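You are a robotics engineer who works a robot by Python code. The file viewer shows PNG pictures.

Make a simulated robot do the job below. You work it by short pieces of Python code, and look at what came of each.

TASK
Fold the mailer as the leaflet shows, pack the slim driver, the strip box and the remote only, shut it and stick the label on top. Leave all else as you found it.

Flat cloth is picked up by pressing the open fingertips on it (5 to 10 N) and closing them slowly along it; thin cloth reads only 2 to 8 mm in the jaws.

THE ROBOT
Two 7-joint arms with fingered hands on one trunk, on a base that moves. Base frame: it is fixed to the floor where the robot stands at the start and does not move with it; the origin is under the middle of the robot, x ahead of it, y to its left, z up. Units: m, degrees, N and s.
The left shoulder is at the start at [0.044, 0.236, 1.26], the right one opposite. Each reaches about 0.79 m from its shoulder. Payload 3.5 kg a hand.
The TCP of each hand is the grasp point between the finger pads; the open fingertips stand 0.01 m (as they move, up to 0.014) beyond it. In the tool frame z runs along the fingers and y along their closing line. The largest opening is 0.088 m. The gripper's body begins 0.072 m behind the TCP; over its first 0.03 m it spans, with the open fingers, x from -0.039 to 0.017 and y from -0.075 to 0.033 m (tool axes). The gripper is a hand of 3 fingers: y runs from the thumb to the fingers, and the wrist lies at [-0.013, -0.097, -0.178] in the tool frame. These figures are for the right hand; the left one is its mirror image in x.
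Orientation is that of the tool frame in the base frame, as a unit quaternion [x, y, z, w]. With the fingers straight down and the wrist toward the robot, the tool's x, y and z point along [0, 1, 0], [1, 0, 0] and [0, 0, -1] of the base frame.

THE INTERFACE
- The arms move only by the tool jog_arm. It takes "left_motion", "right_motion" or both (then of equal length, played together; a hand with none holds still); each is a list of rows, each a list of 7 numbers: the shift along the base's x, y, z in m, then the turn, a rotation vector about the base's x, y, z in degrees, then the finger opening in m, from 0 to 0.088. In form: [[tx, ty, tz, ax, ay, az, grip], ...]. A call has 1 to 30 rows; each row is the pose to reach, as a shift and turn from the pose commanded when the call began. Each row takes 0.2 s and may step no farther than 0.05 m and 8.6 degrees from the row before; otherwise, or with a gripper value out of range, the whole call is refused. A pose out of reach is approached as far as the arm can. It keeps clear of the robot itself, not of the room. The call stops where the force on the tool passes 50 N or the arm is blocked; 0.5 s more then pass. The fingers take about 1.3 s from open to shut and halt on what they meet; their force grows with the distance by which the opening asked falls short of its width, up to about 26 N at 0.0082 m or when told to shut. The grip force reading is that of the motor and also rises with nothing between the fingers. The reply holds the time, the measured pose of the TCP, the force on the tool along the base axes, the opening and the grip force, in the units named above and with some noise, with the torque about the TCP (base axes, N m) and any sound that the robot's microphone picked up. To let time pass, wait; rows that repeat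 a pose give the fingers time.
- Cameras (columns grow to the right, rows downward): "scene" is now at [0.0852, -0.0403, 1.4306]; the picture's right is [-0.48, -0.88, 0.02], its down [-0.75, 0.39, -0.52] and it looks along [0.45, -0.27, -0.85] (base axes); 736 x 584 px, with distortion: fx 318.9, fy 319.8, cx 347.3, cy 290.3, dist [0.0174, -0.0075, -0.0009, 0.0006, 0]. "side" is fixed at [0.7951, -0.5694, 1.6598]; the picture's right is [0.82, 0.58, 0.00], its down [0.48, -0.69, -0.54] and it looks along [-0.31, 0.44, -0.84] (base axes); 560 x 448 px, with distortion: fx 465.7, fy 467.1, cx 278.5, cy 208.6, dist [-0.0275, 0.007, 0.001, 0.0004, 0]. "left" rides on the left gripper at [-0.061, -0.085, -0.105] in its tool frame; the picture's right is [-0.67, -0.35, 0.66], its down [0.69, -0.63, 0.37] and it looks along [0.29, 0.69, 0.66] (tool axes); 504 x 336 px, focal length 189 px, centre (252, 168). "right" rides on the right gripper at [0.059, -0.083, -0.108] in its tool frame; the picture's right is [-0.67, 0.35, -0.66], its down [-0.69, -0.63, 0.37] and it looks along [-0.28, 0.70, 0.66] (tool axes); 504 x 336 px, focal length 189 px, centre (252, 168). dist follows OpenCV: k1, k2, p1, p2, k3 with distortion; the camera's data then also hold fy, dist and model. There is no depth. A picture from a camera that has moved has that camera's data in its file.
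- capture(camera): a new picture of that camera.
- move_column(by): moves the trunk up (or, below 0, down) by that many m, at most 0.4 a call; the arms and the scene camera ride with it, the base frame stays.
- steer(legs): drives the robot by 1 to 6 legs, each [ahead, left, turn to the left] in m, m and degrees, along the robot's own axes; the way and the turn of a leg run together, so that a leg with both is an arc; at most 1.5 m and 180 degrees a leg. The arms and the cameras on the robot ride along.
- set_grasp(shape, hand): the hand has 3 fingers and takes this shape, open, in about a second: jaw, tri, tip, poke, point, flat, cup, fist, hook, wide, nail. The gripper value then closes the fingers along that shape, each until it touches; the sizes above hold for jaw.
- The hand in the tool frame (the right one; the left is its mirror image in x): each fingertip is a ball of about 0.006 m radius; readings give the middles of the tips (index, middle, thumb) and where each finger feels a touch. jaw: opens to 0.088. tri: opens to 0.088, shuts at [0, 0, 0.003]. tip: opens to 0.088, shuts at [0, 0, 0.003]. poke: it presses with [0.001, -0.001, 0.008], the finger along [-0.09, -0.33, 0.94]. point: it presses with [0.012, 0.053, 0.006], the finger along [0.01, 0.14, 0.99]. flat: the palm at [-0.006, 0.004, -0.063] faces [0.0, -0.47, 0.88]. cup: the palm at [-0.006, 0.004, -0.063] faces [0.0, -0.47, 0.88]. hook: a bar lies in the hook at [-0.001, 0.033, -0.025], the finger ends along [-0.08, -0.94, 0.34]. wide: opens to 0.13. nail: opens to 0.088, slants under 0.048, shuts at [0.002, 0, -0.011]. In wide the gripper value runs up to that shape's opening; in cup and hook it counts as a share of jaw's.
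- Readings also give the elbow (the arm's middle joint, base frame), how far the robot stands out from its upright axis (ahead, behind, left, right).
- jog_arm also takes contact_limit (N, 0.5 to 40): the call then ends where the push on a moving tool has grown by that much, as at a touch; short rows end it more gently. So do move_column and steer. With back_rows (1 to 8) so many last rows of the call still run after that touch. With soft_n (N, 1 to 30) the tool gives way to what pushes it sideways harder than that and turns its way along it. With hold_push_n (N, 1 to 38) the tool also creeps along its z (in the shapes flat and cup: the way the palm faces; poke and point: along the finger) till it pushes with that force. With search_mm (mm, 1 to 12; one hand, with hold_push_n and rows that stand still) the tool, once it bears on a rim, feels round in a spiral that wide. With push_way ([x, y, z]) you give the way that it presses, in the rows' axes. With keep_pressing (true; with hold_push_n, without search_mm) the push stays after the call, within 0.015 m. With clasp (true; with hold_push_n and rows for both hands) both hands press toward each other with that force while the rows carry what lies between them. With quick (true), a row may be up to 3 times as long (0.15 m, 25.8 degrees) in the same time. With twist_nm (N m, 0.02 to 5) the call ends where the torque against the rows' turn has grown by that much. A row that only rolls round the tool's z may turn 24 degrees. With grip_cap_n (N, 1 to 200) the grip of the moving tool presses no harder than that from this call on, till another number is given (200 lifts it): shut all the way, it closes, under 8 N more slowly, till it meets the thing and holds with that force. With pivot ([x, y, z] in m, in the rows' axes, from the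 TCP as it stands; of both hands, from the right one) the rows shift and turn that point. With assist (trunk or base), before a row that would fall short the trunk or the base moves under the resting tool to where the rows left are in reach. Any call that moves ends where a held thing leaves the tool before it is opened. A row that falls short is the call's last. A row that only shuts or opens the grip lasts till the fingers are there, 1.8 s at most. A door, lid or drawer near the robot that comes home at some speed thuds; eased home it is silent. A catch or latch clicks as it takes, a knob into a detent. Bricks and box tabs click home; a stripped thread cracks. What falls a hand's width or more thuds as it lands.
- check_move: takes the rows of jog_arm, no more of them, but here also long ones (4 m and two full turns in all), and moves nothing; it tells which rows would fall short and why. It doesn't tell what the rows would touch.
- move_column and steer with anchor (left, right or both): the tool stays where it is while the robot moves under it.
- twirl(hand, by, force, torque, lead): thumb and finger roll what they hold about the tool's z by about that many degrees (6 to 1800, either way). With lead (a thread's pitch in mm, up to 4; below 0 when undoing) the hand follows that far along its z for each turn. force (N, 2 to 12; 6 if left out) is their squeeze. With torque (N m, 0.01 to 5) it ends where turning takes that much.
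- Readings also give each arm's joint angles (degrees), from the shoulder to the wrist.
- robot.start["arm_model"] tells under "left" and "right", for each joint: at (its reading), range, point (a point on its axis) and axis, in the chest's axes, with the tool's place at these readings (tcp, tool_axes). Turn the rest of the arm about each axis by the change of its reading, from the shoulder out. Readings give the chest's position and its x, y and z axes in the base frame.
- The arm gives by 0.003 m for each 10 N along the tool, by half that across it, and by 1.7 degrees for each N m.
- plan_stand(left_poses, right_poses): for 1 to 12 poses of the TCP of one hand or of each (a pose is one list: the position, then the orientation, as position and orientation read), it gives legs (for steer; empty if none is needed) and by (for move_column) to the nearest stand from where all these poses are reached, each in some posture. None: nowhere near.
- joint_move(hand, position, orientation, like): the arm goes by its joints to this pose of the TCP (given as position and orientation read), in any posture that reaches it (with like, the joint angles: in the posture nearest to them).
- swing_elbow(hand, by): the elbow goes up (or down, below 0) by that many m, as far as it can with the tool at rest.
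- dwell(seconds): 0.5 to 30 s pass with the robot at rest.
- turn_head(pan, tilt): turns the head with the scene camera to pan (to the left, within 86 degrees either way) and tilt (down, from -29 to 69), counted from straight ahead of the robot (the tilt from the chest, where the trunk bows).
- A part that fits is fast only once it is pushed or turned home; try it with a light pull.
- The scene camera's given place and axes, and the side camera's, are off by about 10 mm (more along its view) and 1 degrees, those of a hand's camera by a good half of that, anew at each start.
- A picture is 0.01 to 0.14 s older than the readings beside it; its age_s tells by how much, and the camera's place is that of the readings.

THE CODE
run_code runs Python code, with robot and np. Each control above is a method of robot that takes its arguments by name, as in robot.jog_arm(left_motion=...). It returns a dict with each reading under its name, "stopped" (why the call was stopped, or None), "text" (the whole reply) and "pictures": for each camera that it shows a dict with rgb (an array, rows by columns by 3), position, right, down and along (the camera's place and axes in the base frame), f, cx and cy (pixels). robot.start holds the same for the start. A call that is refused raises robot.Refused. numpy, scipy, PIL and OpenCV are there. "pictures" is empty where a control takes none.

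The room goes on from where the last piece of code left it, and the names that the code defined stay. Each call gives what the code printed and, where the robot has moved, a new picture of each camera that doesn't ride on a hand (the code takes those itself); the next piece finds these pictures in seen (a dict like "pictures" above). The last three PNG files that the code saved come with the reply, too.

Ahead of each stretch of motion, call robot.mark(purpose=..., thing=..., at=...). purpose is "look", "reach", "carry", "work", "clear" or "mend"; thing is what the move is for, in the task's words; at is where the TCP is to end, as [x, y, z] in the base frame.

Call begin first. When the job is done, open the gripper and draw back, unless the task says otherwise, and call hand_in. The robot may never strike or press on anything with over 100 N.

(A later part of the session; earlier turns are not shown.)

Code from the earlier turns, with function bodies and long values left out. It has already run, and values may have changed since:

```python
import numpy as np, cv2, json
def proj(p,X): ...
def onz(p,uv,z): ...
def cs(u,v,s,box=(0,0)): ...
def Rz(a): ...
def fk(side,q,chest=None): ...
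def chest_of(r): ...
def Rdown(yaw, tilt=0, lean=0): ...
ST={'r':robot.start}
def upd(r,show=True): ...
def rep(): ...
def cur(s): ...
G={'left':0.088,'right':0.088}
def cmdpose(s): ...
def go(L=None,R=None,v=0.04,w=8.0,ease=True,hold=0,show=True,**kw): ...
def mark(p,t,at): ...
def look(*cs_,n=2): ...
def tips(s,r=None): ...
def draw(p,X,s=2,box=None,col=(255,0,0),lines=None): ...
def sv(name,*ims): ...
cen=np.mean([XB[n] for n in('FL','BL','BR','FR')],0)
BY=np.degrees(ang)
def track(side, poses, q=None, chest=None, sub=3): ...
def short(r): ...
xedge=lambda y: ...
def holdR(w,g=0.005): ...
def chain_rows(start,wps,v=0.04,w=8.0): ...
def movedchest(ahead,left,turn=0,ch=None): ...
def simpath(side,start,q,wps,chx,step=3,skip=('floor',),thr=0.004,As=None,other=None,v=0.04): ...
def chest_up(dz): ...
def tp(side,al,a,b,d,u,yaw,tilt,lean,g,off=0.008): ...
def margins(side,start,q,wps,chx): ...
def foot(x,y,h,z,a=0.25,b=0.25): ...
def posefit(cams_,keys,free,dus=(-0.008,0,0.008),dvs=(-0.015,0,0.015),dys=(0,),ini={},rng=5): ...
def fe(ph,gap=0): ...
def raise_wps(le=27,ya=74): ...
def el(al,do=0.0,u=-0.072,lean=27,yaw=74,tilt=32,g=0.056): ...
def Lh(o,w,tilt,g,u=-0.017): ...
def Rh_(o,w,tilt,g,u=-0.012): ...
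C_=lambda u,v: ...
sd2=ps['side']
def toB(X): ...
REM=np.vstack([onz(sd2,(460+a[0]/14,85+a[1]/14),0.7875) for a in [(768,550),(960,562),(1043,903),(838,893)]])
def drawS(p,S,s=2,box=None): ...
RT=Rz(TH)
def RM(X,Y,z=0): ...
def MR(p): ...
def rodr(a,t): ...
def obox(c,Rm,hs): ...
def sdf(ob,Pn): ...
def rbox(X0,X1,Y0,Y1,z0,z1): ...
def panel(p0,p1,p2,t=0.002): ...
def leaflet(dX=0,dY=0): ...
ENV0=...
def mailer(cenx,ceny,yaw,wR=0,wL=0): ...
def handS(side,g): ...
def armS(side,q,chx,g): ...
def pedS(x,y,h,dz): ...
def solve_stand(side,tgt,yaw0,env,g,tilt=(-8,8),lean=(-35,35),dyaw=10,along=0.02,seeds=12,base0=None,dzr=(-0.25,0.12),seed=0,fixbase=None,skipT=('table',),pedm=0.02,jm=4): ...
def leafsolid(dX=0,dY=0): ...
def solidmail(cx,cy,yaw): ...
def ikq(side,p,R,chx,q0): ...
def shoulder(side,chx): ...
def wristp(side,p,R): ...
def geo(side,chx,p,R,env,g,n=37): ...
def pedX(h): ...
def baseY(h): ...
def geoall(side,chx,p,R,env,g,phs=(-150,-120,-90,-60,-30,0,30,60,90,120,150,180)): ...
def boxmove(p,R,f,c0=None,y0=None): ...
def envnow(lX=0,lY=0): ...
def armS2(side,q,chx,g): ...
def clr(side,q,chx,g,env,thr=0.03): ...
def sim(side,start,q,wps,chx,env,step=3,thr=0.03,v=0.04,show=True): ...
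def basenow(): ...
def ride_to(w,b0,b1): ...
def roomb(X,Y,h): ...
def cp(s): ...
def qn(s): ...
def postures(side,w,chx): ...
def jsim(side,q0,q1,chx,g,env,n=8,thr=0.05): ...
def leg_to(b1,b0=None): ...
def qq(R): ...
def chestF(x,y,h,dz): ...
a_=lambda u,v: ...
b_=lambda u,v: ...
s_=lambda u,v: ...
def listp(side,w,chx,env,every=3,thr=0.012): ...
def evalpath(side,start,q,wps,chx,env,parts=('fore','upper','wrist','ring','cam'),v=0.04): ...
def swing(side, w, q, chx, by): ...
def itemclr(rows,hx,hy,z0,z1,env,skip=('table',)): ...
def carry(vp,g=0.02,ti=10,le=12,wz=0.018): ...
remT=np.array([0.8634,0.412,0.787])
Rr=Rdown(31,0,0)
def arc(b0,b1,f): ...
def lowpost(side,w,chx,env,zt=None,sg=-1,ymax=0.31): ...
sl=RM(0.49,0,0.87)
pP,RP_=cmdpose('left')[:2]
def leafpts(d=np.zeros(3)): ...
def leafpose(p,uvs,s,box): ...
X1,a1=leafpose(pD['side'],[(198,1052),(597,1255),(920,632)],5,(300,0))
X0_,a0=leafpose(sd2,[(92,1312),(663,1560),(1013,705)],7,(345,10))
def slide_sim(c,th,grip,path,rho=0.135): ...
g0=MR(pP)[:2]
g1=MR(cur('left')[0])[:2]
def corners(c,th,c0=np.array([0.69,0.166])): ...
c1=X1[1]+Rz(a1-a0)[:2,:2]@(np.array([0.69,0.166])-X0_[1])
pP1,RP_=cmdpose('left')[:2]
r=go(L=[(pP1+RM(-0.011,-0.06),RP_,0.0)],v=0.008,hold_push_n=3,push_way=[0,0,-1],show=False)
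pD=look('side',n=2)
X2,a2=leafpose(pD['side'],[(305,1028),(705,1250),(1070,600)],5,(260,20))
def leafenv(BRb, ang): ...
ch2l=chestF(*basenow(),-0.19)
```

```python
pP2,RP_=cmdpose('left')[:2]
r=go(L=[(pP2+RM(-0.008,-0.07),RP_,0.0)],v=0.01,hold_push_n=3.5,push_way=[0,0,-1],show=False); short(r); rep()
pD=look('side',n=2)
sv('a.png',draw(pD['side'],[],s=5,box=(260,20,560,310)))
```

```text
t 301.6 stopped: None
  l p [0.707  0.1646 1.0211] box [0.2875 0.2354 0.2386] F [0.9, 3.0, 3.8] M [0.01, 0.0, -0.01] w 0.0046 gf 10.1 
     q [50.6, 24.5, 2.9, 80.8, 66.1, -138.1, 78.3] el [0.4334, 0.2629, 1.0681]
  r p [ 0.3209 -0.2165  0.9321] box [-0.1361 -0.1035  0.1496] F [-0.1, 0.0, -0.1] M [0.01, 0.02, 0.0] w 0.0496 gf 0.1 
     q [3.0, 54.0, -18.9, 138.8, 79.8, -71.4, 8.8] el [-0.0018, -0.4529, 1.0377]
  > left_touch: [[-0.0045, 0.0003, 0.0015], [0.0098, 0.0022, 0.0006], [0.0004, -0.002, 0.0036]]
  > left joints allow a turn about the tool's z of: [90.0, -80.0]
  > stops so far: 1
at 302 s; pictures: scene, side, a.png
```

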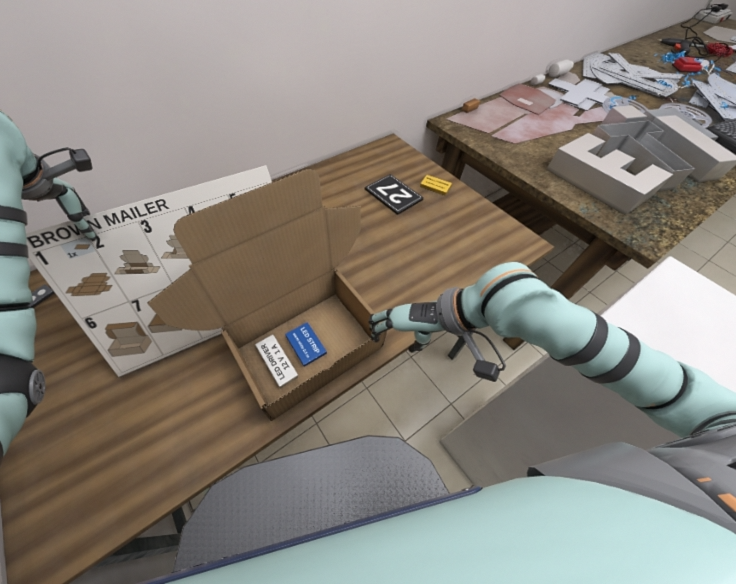

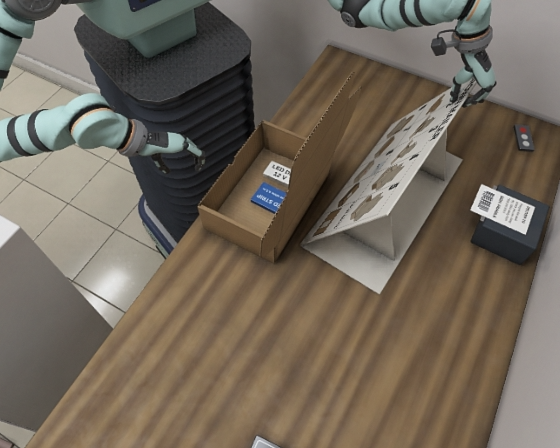

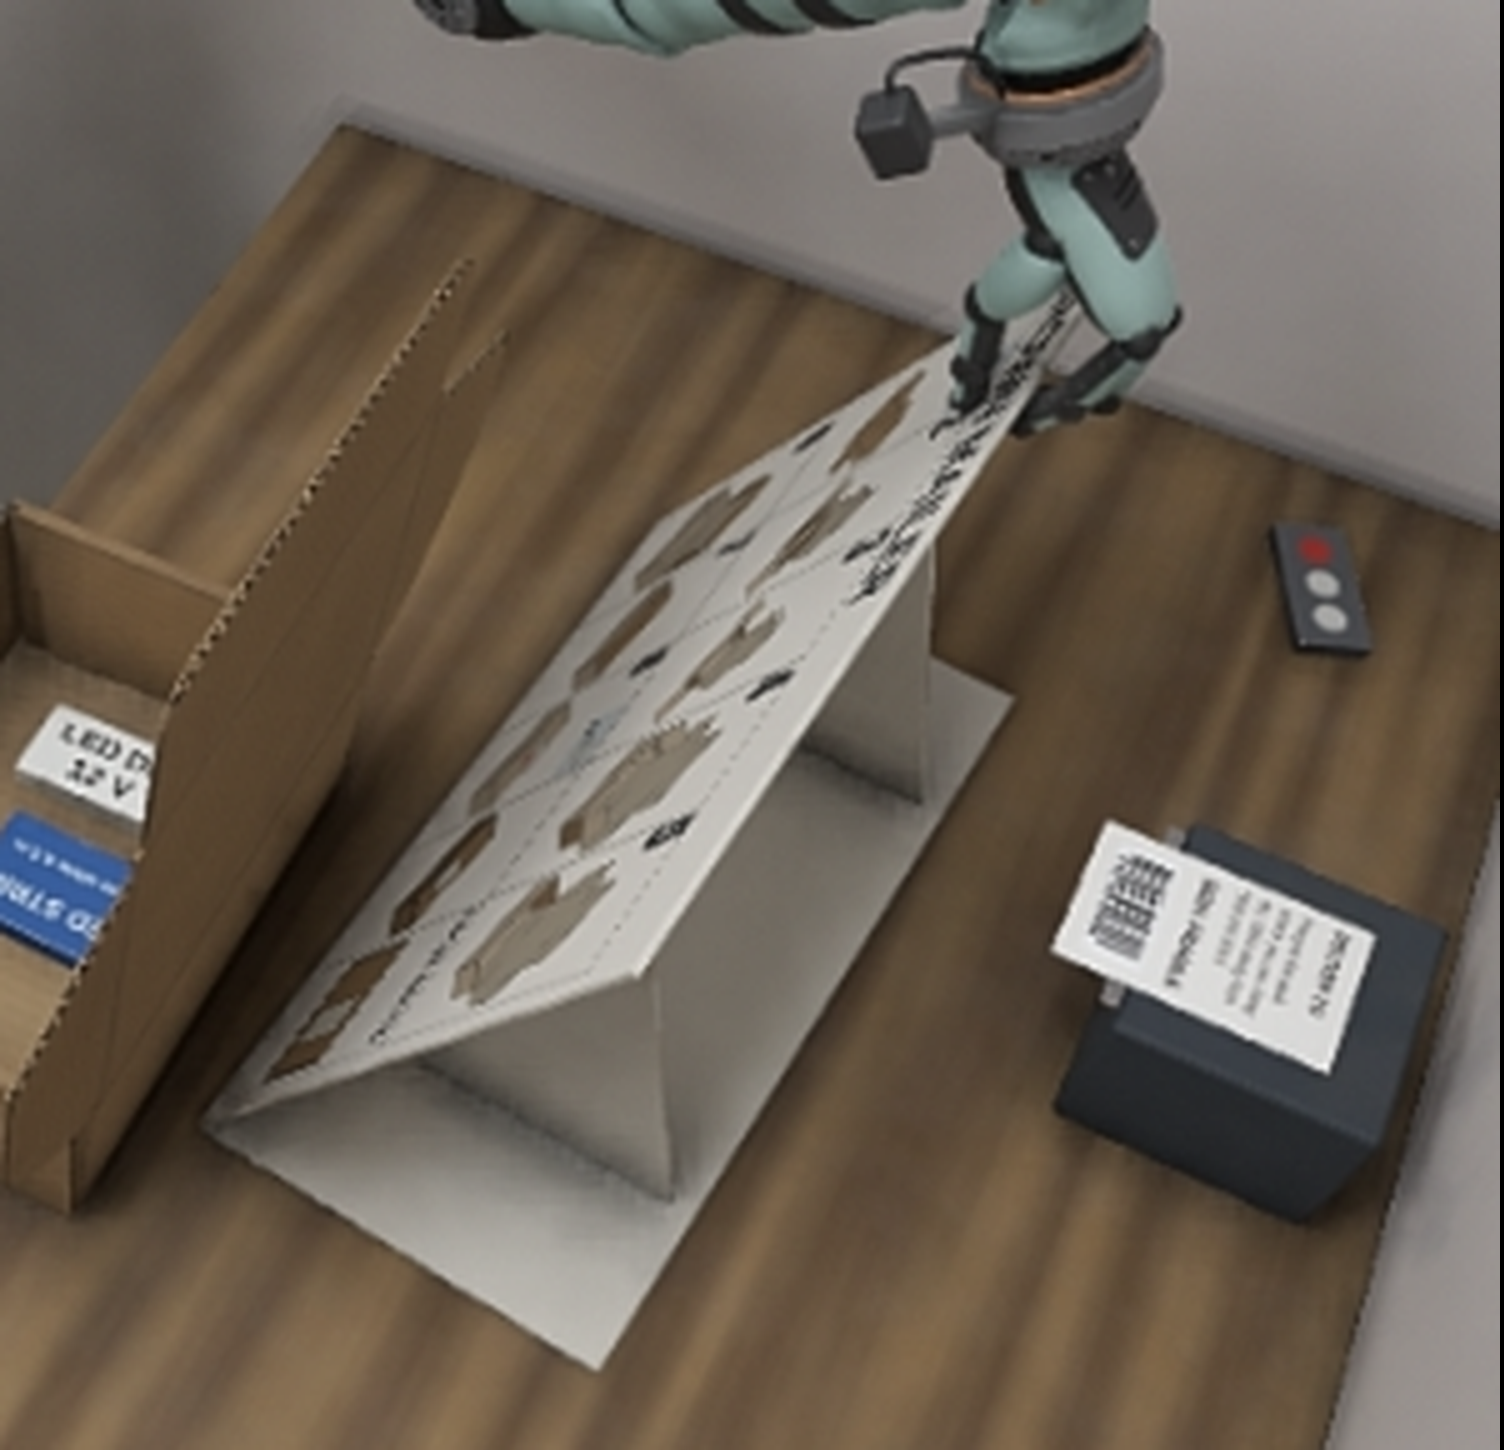

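```python
X3,a3=leafpose(pD['side'],[(200,1128),(598,1372),(1017,698)],5,(260,20)); print(np.round(X3,3),a3)
envS={**ENV0,**mailer(cen[0],cen[1],BY),**leafenv(X3[1],a3)}
pP3,RP_=cmdpose('left')[:2]; chC=chest_of(ST['r']); bC=basenow()
for dzz,tX in [(-0.17,0.85),(-0.185,0.85)]:
    drop=dzz+0.025
    hov=(RM(tX,0.315,0.845-drop),Rdown(28,5,0),0.045)
    wpL=[(pP3,RP_,0.035),(pP3+sl*0.045,RP_,0.04),(RM(0.78,0.25,1.075),Rdown(18,0,0),0.045),hov]
    print('dz',dzz,'d hov',np.linalg.norm(wristp('left',hov[0],hov[1])-shoulder('left',chC)))
    w,q=sim('left',cp('left'),qn('left'),wpL,chC,envS,step=3,thr=0.04)
    for d_ in np.linspace(-.025,dzz,5)[1:]:
        c=chestF(*bC,d_); w2=(w[0]+[0,0,d_+.025],w[1],w[2]); q=track('left',[w2,w2],q=q,chest=c)[-1][0]; o,pts=clr('left',q,c,.045,envS,.06); print('  col',np.round(q),np.round(MR(pts[3]),2),o)
    print('d',np.linalg.norm(wristp('left',remT,Rr)-shoulder('left',c)))
    w,q=sim('left',w2,q,[(remT+[0,0,0.025],Rr,0.045),(remT,Rr,0.045)],c,envS,step=1,thr=0.05)
parkR=(RM(0.42,-0.42,1.06),Rdown(BY+60,15,0),0.04)
w,q=sim('right',cp('right'),qn('right'),[parkR],chC,envS,step=2,thr=0.06)
for d_ in np.linspace(-.025,-.185,4)[1:]:
    c=chestF(*bC,d_); w2=(w[0]+[0,0,d_+.025],w[1],w[2]); q=track('right',[w2,w2],q=q,chest=c)[-1][0]; o,pts=clr('right',q,c,.04,envS,.08); print('  col',np.round(q),np.round(MR(pts[3]),2),o)
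```

```text
[[ 0.55  -0.216]
 [ 0.74  -0.237]
 [ 0.787  0.181]] -6.486030110486908
dz -0.17 d hov 0.543585313442362
 2 [0.73 0.09 1.04] [54, 25, 3, 78, 66, -139, 78] el [0.47 0.21 1.08]  {'leaf:midT': 11}
 5 [0.76 0.18 1.07] [51, 35, 6, 80, 62, -130, 72] el [0.47 0.27 1.09]  {'leaf:thT': 19}
 8 [0.81 0.27 1.04] [44, 44, 6, 74, 50, -106, 62] el [0.45 0.32 1.09]  {'wallL:upper': 28}
10 [0.85 0.32 0.99] [47, 45, 1, 56, 38, -83, 57] el [0.46 0.32 1.1 ]  {'wallL:upper': 31}
  col [ 46.  46.   3.  60.  40. -86.  58.] [0.46 0.32 1.06] {'wallL:upper': 28, 'leaf:cam': 34}
  col [ 45.  47.   5.  64.  41. -88.  59.] [0.47 0.33 1.01] {'wallL:upper': 24, 'leaf:cam': 34}
  col [ 45.  48.   7.  69.  43. -91.  61.] [0.47 0.33 0.97] {'wallL:upper': 19, 'leaf:cam': 47}
  col [ 44.  50.  10.  74.  45. -95.  63.] [0.48 0.34 0.92] {'table:thT': 54, 'wallL:upper': 15, 'leaf:wrist': 53}
d 0.5729439309373814
 0 [0.87 0.32 0.83] [51, 49, 6, 61, 43, -89, 59] el [0.49 0.32 0.93]  {'table:thT': 40, 'wallL:upper': 32}
 1 [0.9  0.32 0.81] [59, 49, 3, 44, 40, -80, 54] el [0.52 0.29 0.96]  {'table:midT': 25}
 2 [0.9  0.32 0.79] [61, 48, 1, 38, 38, -74, 51] el [0.52 0.29 0.96]  {'table:idxT': -2, 'wallL:mid': 50}
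dz -0.185 d hov 0.5416542086669734
 2 [0.73 0.09 1.03] [53, 25, 3, 78, 66, -139, 78] el [0.47 0.21 1.08]  {'leaf:midT': 11}
 5 [0.76 0.18 1.07] [51, 35, 6, 80, 62, -131, 72] el [0.47 0.27 1.09]  {'leaf:thT': 19}
 8 [0.8  0.27 1.05] [45, 44, 7, 75, 51, -108, 63] el [0.46 0.32 1.09]  {'wallL:upper': 29}
10 [0.85 0.32 1.  ] [48, 45, 1, 57, 39, -86, 58] el [0.46 0.32 1.11]  {'wallL:upper': 30}
  col [ 47.  47.   4.  62.  41. -89.  59.] [0.47 0.32 1.06] {'wallL:upper': 28, 'leaf:cam': 39}
  col [ 46.  48.   6.  66.  43. -91.  60.] [0.47 0.33 1.01] {'wallL:upper': 23, 'leaf:cam': 32}
  col [ 45.  49.   8.  71.  45. -95.  62.] [0.48 0.33 0.96] {'wallL:upper': 18, 'leaf:cam': 45}
  col [ 45.  51.  11.  77.  48. -99.  63.] [0.48 0.34 0.9 ] {'table:thT': 54, 'wallL:upper': 14, 'leaf:wrist': 53}
d 0.5646774995162093
 0 [0.87 0.32 0.83] [51, 50, 8, 64, 45, -93, 60] el [0.5  0.32 0.92]  {'table:thT': 40, 'wallL:upper': 30}
 1 [0.9  0.32 0.81] [59, 50, 4, 49, 42, -85, 55] el [0.52 0.3  0.94]  {'table:midT': 25, 'wallL:fore': 49}
 2 [0.9  0.32 0.79] [60, 49, 3, 44, 40, -79, 53] el [0.52 0.29 0.94]  {'table:idxT': -2, 'wallL:mid': 50}
 1 [ 0.33 -0.3   0.97] [11, 60, -14, 127, 102, -71, -7] el [-0.02 -0.48  1.07]  {}
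 3 [ 0.37 -0.35  1.01] [21, 62, -13, 113, 121, -78, -19] el [ 0.02 -0.49  1.1 ]  {}
 5 [ 0.4  -0.4   1.04] [33, 62, -15, 96, 137, -91, -27] el [ 0.06 -0.5   1.12]  {}
 6 [ 0.42 -0.42  1.06] [41, 61, -17, 85, 143, -99, -30] el [ 0.09 -0.5   1.13]  {}
  col [ 40.  64. -14.  91. 143. -97. -29.] [ 0.09 -0.51  1.08] {'cab:upper': 68}
  col [ 39.  66. -11.  96. 144. -95. -28.] [ 0.09 -0.52  1.02] {'cab:upper': 13}
  col [ 38.  70.  -6. 101. 145. -93. -27.] [ 0.09 -0.53  0.96] {'cab:upper': -43}
at 302 s; pictures: none, as the robot has not moved
```

```python
dzz=-0.18; res_=[]
def colsim(side,w,q,d0,d1,env,b=None):
    b=b or basenow(); m=(9,'')
    for d_ in np.linspace(d0,d1,4)[1:]:
        c=chestF(*b,d_); w2=(w[0]+[0,0,d_-d0],w[1],w[2]); q=track(side,[w2,w2],q=q,chest=c)[-1][0]
        p,R,pts,n,C,r=armS2(side,q,c,w[2])
        for k,ob in env.items():
            d=sdf(ob,C)-r; i=d.argmin()
            if d[i]<m[0]: m=(round(float(d[i]),3),k+':'+n[i])
    return w2,q,m,np.linalg.norm(p-w2[0])
for X,Y in [(0.40,-0.30),(0.45,-0.36),(0.47,-0.42),(0.38,-0.22)]:
  for z in (1.08,1.16):
    for ya,ti in [(75,8),(75,-15),(30,0),(0,20),(30,35)]:
        pk=(RM(X,Y,z),Rdown(ya,ti,0),0.04)
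        w,q,e=evalpath('right',cp('right'),qn('right'),[pk],chC,envS)
        if e['miss']>0.002 or e['jm']<3: continue
        w2,q2,m,ms=colsim('right',w,q,-.025,dzz,envS)
        res_.append((m[0],m[1],(X,Y,z,ya,ti),e['jm'],np.round(q2).astype(int).tolist(),np.round(MR(fk('right',q2,chestF(*bC,dzz))[2][3]),2).tolist(),round(ms,3)))
res_.sort(key=lambda a:-a[0])
for a in res_[:10]: print(a)
```

```text
(0.106, 'cab:upper', (0.38, -0.22, 1.16, 75, -15), 5, [89, 61, -38, 126, 145, -110, 33], [0.25, -0.5, 1.08], np.float64(0.0))
(0.082, 'cab:upper', (0.4, -0.3, 1.16, 75, -15), 6, [83, 69, -35, 117, 149, -115, 18], [0.2, -0.52, 1.08], np.float64(0.0))
(0.053, 'fr:idxT', (0.38, -0.22, 1.08, 75, -15), 6, [76, 58, -40, 131, 130, -107, 30], [0.24, -0.5, 1.02], np.float64(0.0))
(0.05, 'cab:upper', (0.4, -0.3, 1.16, 30, 0), 4, [66, 77, -18, 133, 122, -97, 56], [0.14, -0.54, 1.06], np.float64(0.0))
(0.05, 'wR:mid', (0.45, -0.36, 1.16, 75, -15), 8, [84, 67, -37, 100, 150, -121, 7], [0.21, -0.52, 1.08], np.float64(0.0))
(0.05, 'wR:mid', (0.47, -0.42, 1.16, 75, -15), 9, [84, 68, -37, 88, 151, -127, -2], [0.21, -0.52, 1.08], np.float64(0.0))
(0.041, 'cab:upper', (0.47, -0.42, 1.16, 75, 8), 9, [70, 68, -23, 84, 157, -115, -15], [0.18, -0.53, 1.04], np.float64(0.0))
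(0.04, 'cab:upper', (0.47, -0.42, 1.08, 75, -15), 10, [72, 65, -34, 92, 139, -118, -9], [0.2, -0.52, 1.03], np.float64(0.0))
(0.039, 'cab:upper', (0.45, -0.36, 1.16, 30, 0), 6, [65, 74, -19, 118, 122, -98, 41], [0.15, -0.54, 1.05], np.float64(0.0))
(0.038, 'cab:upper', (0.45, -0.36, 1.08, 75, -15), 9, [71, 65, -34, 105, 137, -113, 1], [0.2, -0.52, 1.02], np.float64(0.0))
at 302 s; pictures: none, as the robot has not moved
```

```python
dzz=-0.18; drop=dzz+0.025
hov=(RM(0.87,0.318,0.845-drop),Rdown(30,5,0),0.045)
print('d hov',np.linalg.norm(wristp('left',hov[0],hov[1])-shoulder('left',chC)))
wpL=[(pP3+sl*0.048,RP_,0.04),(RM(0.79,0.24,1.078),Rdown(18,0,0),0.045),hov]
parkR=(RM(0.39,-0.24,1.12),Rdown(75,-15,0),0.04)
w,q,e=evalpath('left',cp('left'),qn('left'),wpL,chC,envS); print(e, colsim('left',w,q,-.025,dzz,envS)[2:])
w,q,e=evalpath('right',cp('right'),qn('right'),[parkR],chC,envS); print(e, colsim('right',w,q,-.025,dzz,envS)[2:])
mark('clear','leaflet',wpL[0][0])
r=go(L=[(pP3+[0,0,0.001],RP_,0.032)],show=False); short(r); print(r['left_width'],r['left_force'])
if r['left_width']>0.025:
    mark('reach','remote',remT)
    r=go(L=wpL,R=[parkR],v=0.035,show=False); short(r); rep()
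    print('left',colsim('left',cp('left'),qn('left'),-.025,dzz,envS)[2:],'right',colsim('right',cp('right'),qn('right'),-.025,dzz,envS)[2:])
pF=look('left','side','scene',n=3)
sv('a.png',draw(pF['left'],list(REM),s=3.5))
```

```text
d hov 0.5629912664218859
{'jm': 25, 'miss': 0.0, 'clr': (35, 'wallL:upper'), 'dq': 12, 'ez': (1.08, 1.13)} ((0.023, 'wallL:upper'), np.float64(5.621938814921828e-06))
{'jm': 6, 'miss': 0.0, 'clr': (60, 'cab:upper'), 'dq': 12, 'ez': (1.06, 1.21)} ((0.077, 'cab:upper'), np.float64(1.60284434230155e-05))
0.033 [0.4, -0.1, 0.0]
t 307.8 stopped: None
  l p [0.8324 0.4059 0.999 ] box [0.4373 0.4624 0.2165] F [-0.8, 0.9, -0.1] M [0.02, -0.02, 0.0] w 0.0442 gf 0.0 
     q [53.1, 45.0, -0.5, 46.3, 36.0, -79.3, 55.3] el [0.4443, 0.3509, 1.1295]
  r p [ 0.4117 -0.1966  1.1213] box [-0.0437 -0.0932  0.3388] F [-0.8, 0.1, -0.2] M [-0.03, 0.02, 0.01] w 0.0404 gf 0.1 
     q [71.2, 55.3, -41.7, 115.0, 135.3, -109.9, 19.0] el [0.2384, -0.4554, 1.2139]
  > left joints allow a turn about the tool's z of: [50.0, -30.0]
  > right joints allow a turn about the tool's z of: [170.0, -40.0]
  > stops so far: 1
left ((0.025, 'wallL:upper'), np.float64(5.561111267579801e-06)) right ((0.078, 'cab:upper'), np.float64(1.6039217647486046e-05))
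at 308 s; pictures: scene, side, a.png
```

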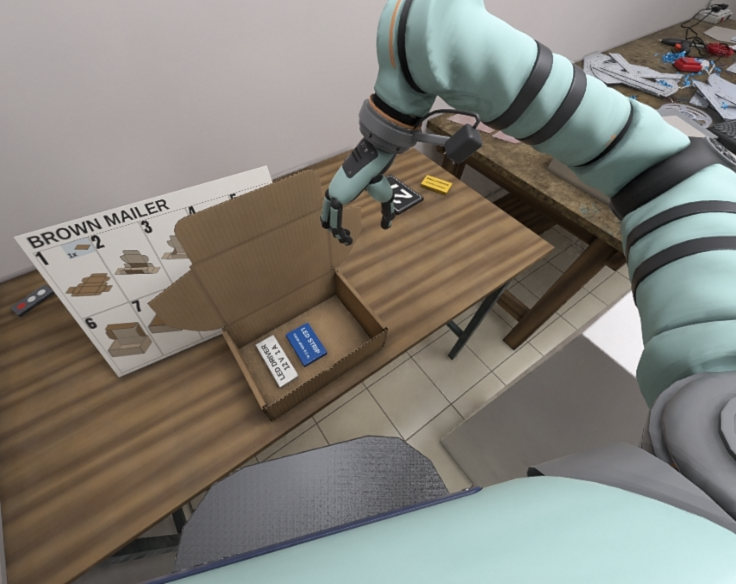

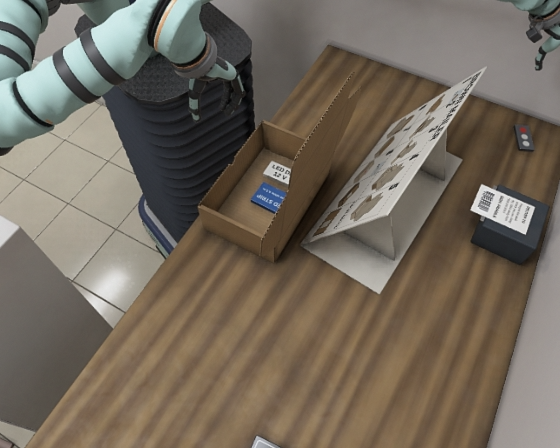

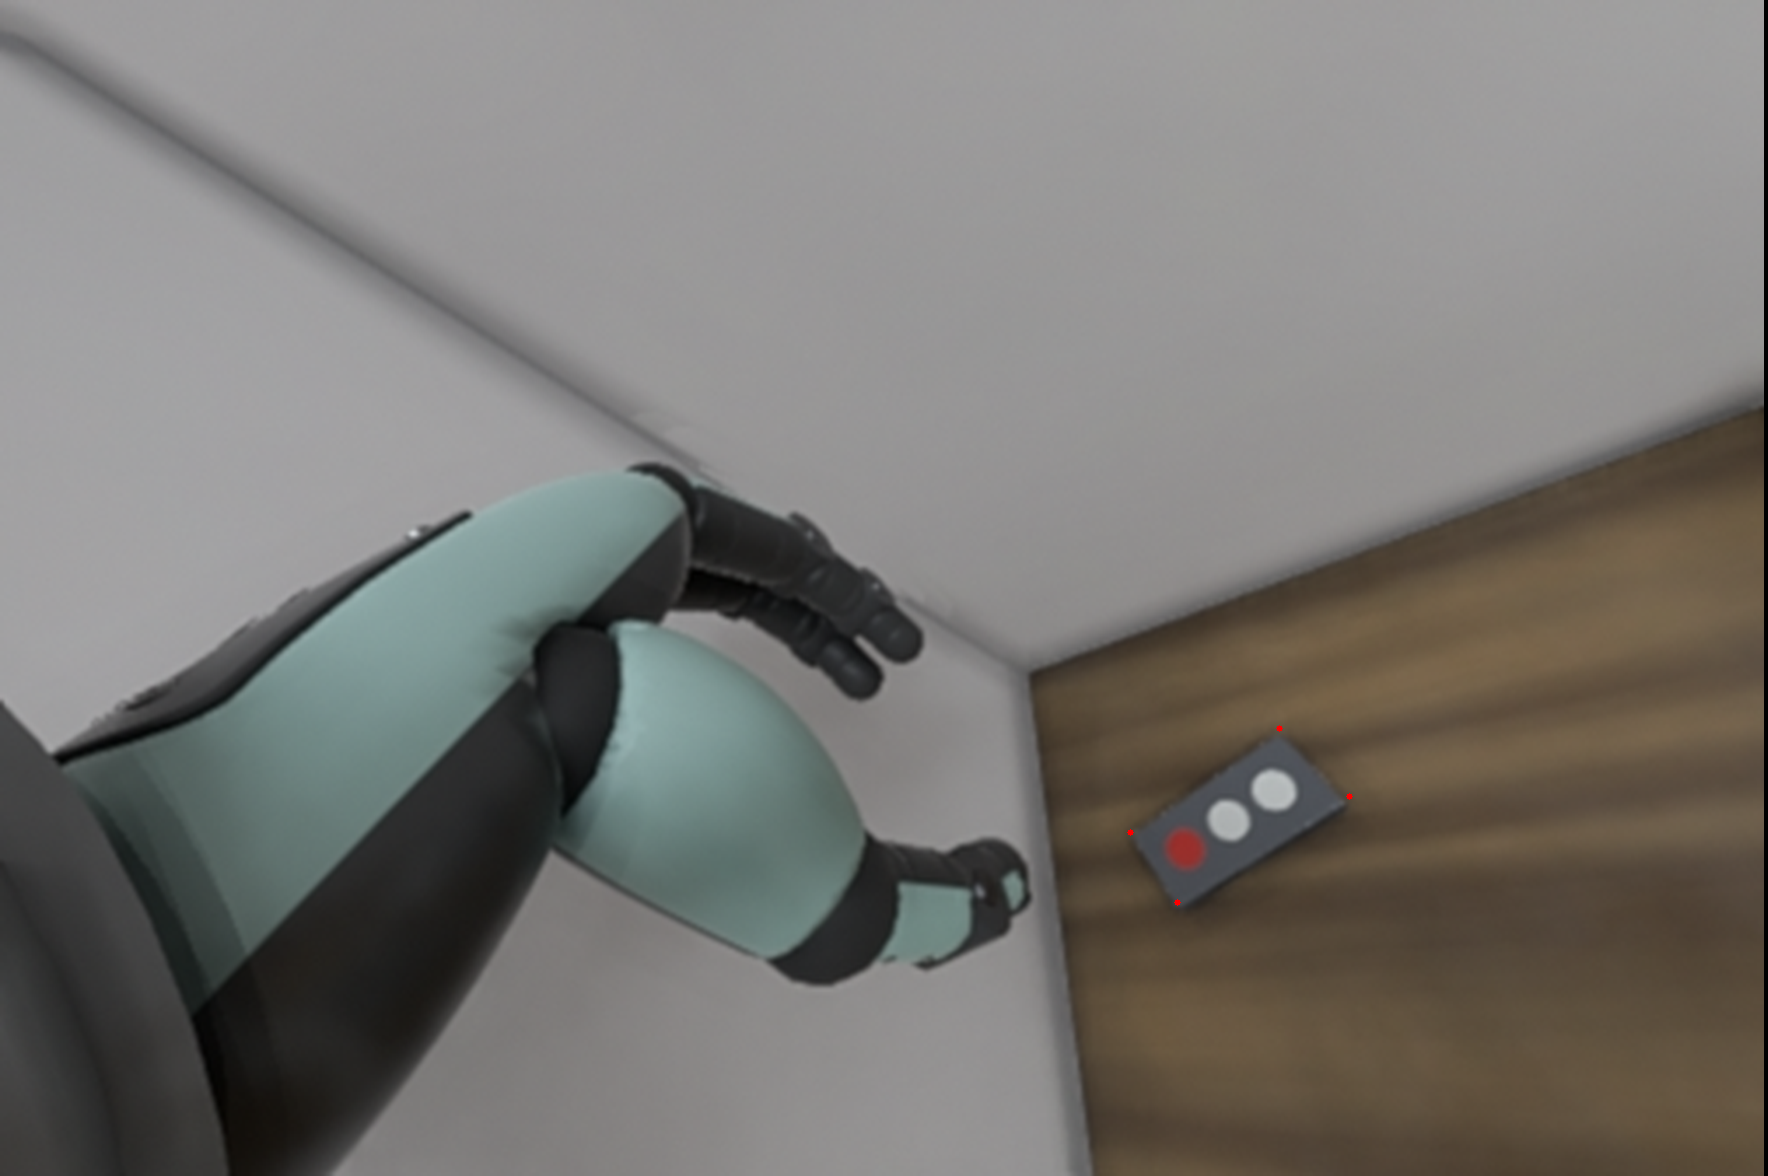

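```python
r=robot.move_column(by=-0.155); upd(r,False); short(r); rep(); print(r['chest position'],r['trunk travel left (down, up)'],np.round(MR(r['left_elbow']),3),np.round(MR(r['right_elbow']),3))
chC=chest_of(ST['r']); print(clr('left',qn('left'),chC,.045,envS,.06)[0],'d',np.linalg.norm(wristp('left',remT,Rr)-shoulder('left',chC)))
pG=look('left','side',n=4)
sv('a.png',draw(pG['left'],list(REM),s=3.5))
sv('b.png',draw(pG['left'],[],s=12,box=(240,130,370,250)))
```

```text
t 310.2 stopped: None
  l p [0.8316 0.4057 0.8461] box [0.4365 0.4623 0.0636] F [-0.1, 0.8, 0.3] M [-0.01, 0.03, 0.0] w 0.0442 gf 0.0 
     q [51.0, 40.1, 23.6, 70.9, 32.8, -98.1, 53.2] el [0.4621, 0.337, 0.899]
  r p [ 0.4111 -0.1964  0.9658] box [-0.0443 -0.0929  0.1833] F [-0.7, 0.8, -0.1] M [-0.01, 0.02, 0.02] w 0.0404 gf 0.1 
     q [92.7, 70.3, -53.0, 127.4, 137.5, -93.5, 17.3] el [0.2653, -0.4863, 1.1092]
  > stops so far: 1
[0.1169, 0.0144, 1.0632] [-0.146, 0.309] [0.494 0.288 0.899] [ 0.214 -0.511  1.109]
{'table:upper': 56, 'wallL:mid': 51, 'leaf:wrist': 60} d 0.5635139558311919
at 310 s; pictures: scene, side, a.png, b.png
```

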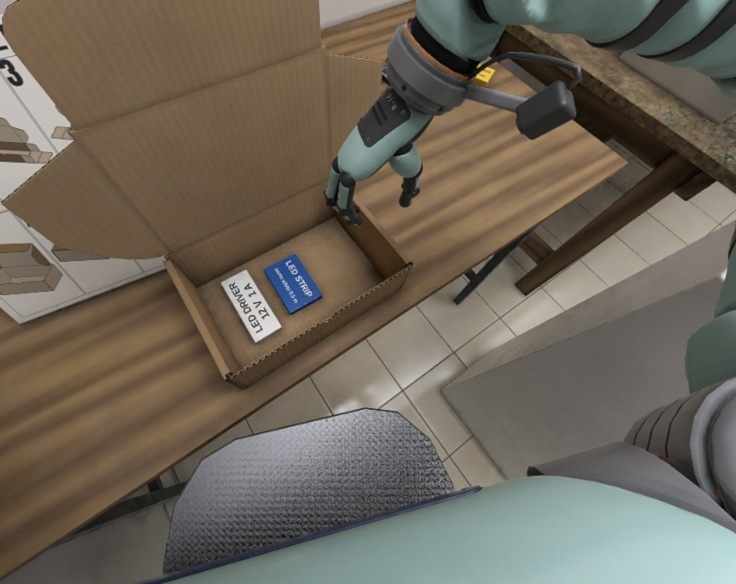

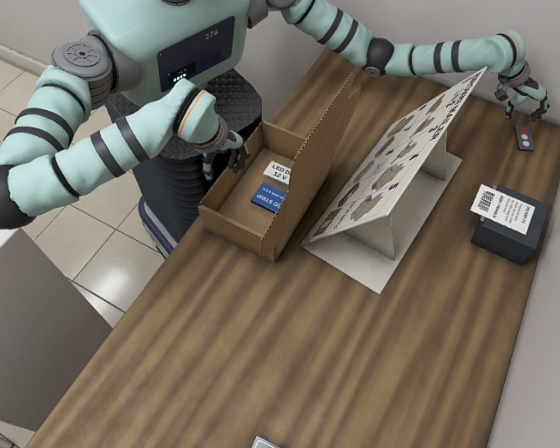

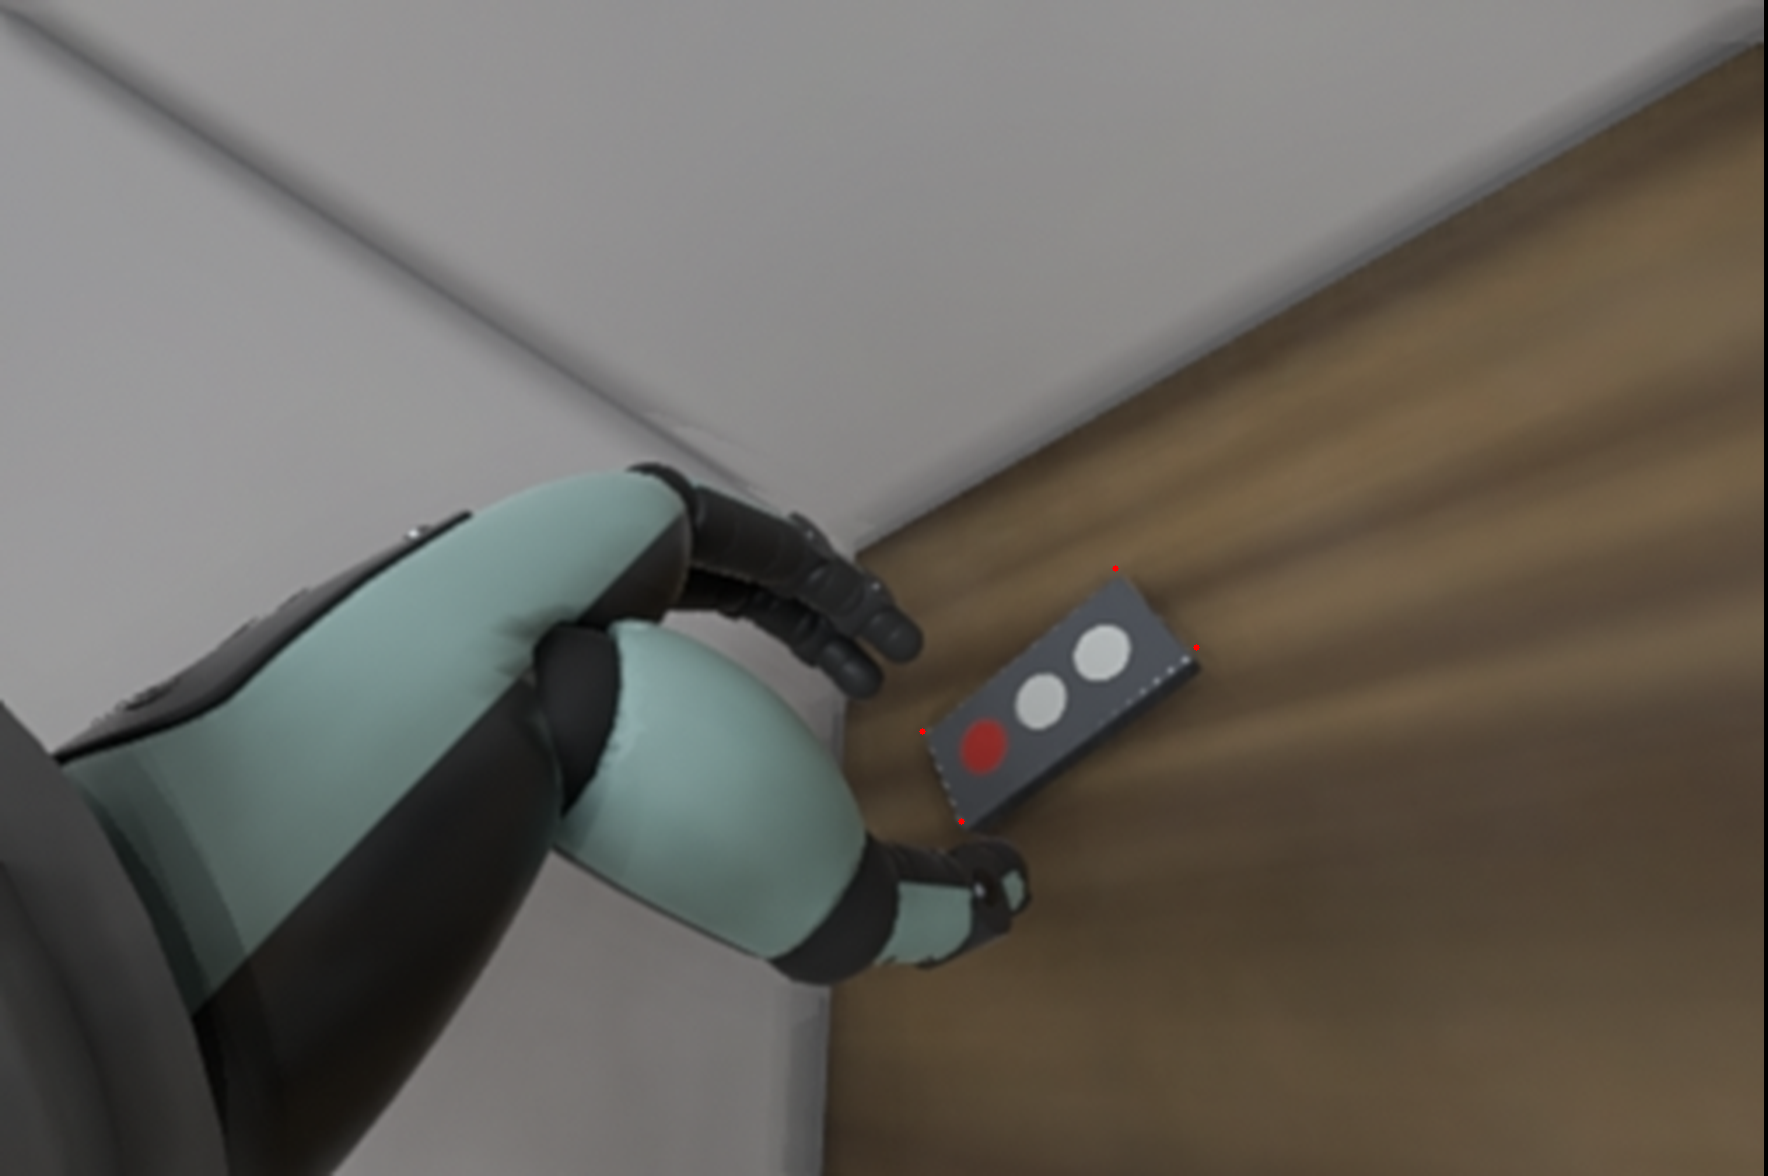

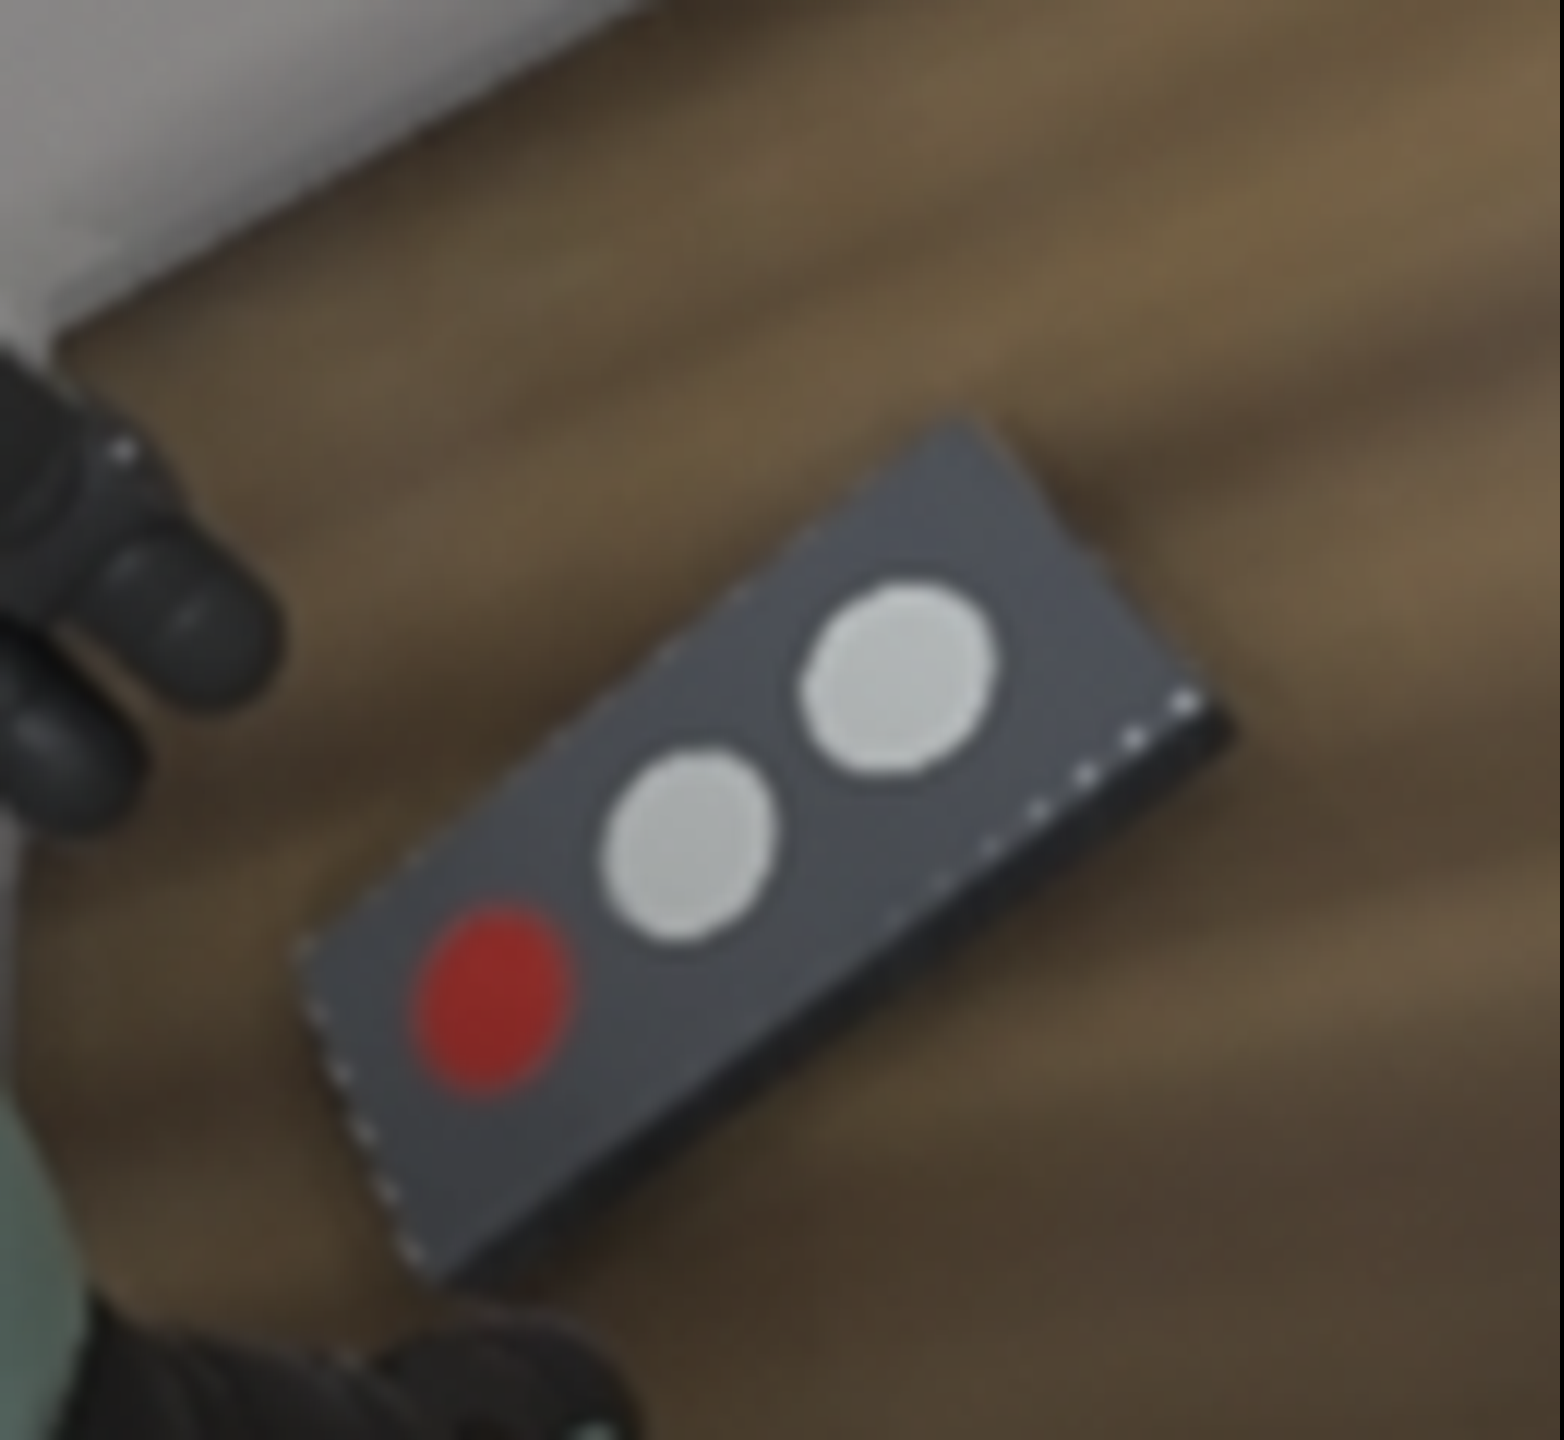

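```python
g_=lambda u,v: cs(u,v,12,(240,130))
RC=np.vstack([onz(pG['left'],g_(*a),0.7875) for a in [(428,1288),(290,950),(962,400),(1210,693)]]); print(np.round(RC,4),RC.mean(0))
print([round(np.degrees(np.arctan2(*(RC[j]-RC[i])[1::-1])),1) for i,j in [(0,1),(3,2),(0,3),(1,2)]],[np.linalg.norm(RC[j]-RC[i]).round(4) for i,j in [(0,1),(3,2),(0,3),(1,2)]])
bt=onz(pG['left'],g_(1242,735),0.7805)[0]
for h in (.005,.006,.007,.008,.009): print(h,np.round(np.ravel(proj(pG['left'],np.array([bt+[0,0,h]]))),1),np.round(g_(1210,693),1))
```

```text
[[0.827  0.4376 0.7875]
 [0.859  0.4552 0.7875]
 [0.8957 0.3844 0.7875]
 [0.8645 0.3683 0.7875]] [0.8615 0.4114 0.7875]
[np.float64(28.8), np.float64(27.3), np.float64(-61.5), np.float64(-62.6)] [np.float64(0.0365), np.float64(0.0351), np.float64(0.0788), np.float64(0.0797)]
0.005 [340.8 188.8] [340.4 187.3]
0.006 [340.4 188.4] [340.4 187.3]
0.007 [339.9 187.9] [340.4 187.3]
0.008 [339.5 187.5] [340.4 187.3]
0.009 [339.  187.1] [340.4 187.3]
at 310 s; pictures: none, as the robot has not moved
```

```python
r=robot.set_grasp(shape='nail',hand='left'); upd(r,False); G['left']=0.088; print(r['left_shape'],r['left_width'],r['left_fingertips'])
remC=np.array([0.862,0.4115,0.7805]); Rr=Rdown(28.5,0,0)
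wp=[(remC+[0,0,0.028],Rr,0.046)]
w,q=sim('left',cp('left'),qn('left'),wp,chC,envS,step=5,thr=0.05)
r=go(L=wp,v=0.016,hold=1,show=False); short(r); rep(); print(r['left_fingertips'],np.round(tips('left'),4).tolist())
pG=look('left',n=2)
sv('a.png',draw(pG['left'],list(RC)+list(tips('left')),s=6,box=(150,90,400,290)))
```

```text
nail 0.0828 [[-0.0001, 0.0488, 0.0017], [0.0063, -0.0032, -0.0382], [-0.0002, -0.049, 0.0011]]
 2 [0.9  0.32 0.81] [59, 43, 18, 48, 31, -85, 46] el [0.52 0.28 0.93]  {'table:midT': 20}
t 312.9 stopped: None
  l p [0.861  0.4115 0.8082] box [0.4663 0.465  0.0257] F [-0.3, 0.7, 0.3] M [0.04, -0.03, 0.0] w 0.0503 gf 6.1 
     q [58.5, 43.2, 18.7, 49.9, 30.8, -85.2, 46.0] el [0.4882, 0.3289, 0.9297]
  r p [ 0.4118 -0.1991  0.9657] box [-0.0439 -0.0957  0.1832] F [-0.3, -0.1, -0.2] M [-0.01, -0.01, 0.0] w 0.0404 gf 0.1 
     q [92.6, 70.3, -53.0, 127.3, 137.5, -93.6, 17.2] el [0.2653, -0.4863, 1.1092]
  > left joints allow a turn about the tool's z of: [50.0, -40.0]
  > stops so far: 1
[[-0.0003, 0.0294, -0.0088], [0.008, -0.0029, -0.0403], [-0.001, -0.0304, -0.0086]] [[0.8869, 0.4251, 0.8173], [0.8543, 0.4168, 0.8485], [0.8347, 0.3961, 0.8165]]
at 313 s; pictures: scene, side, a.png
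```

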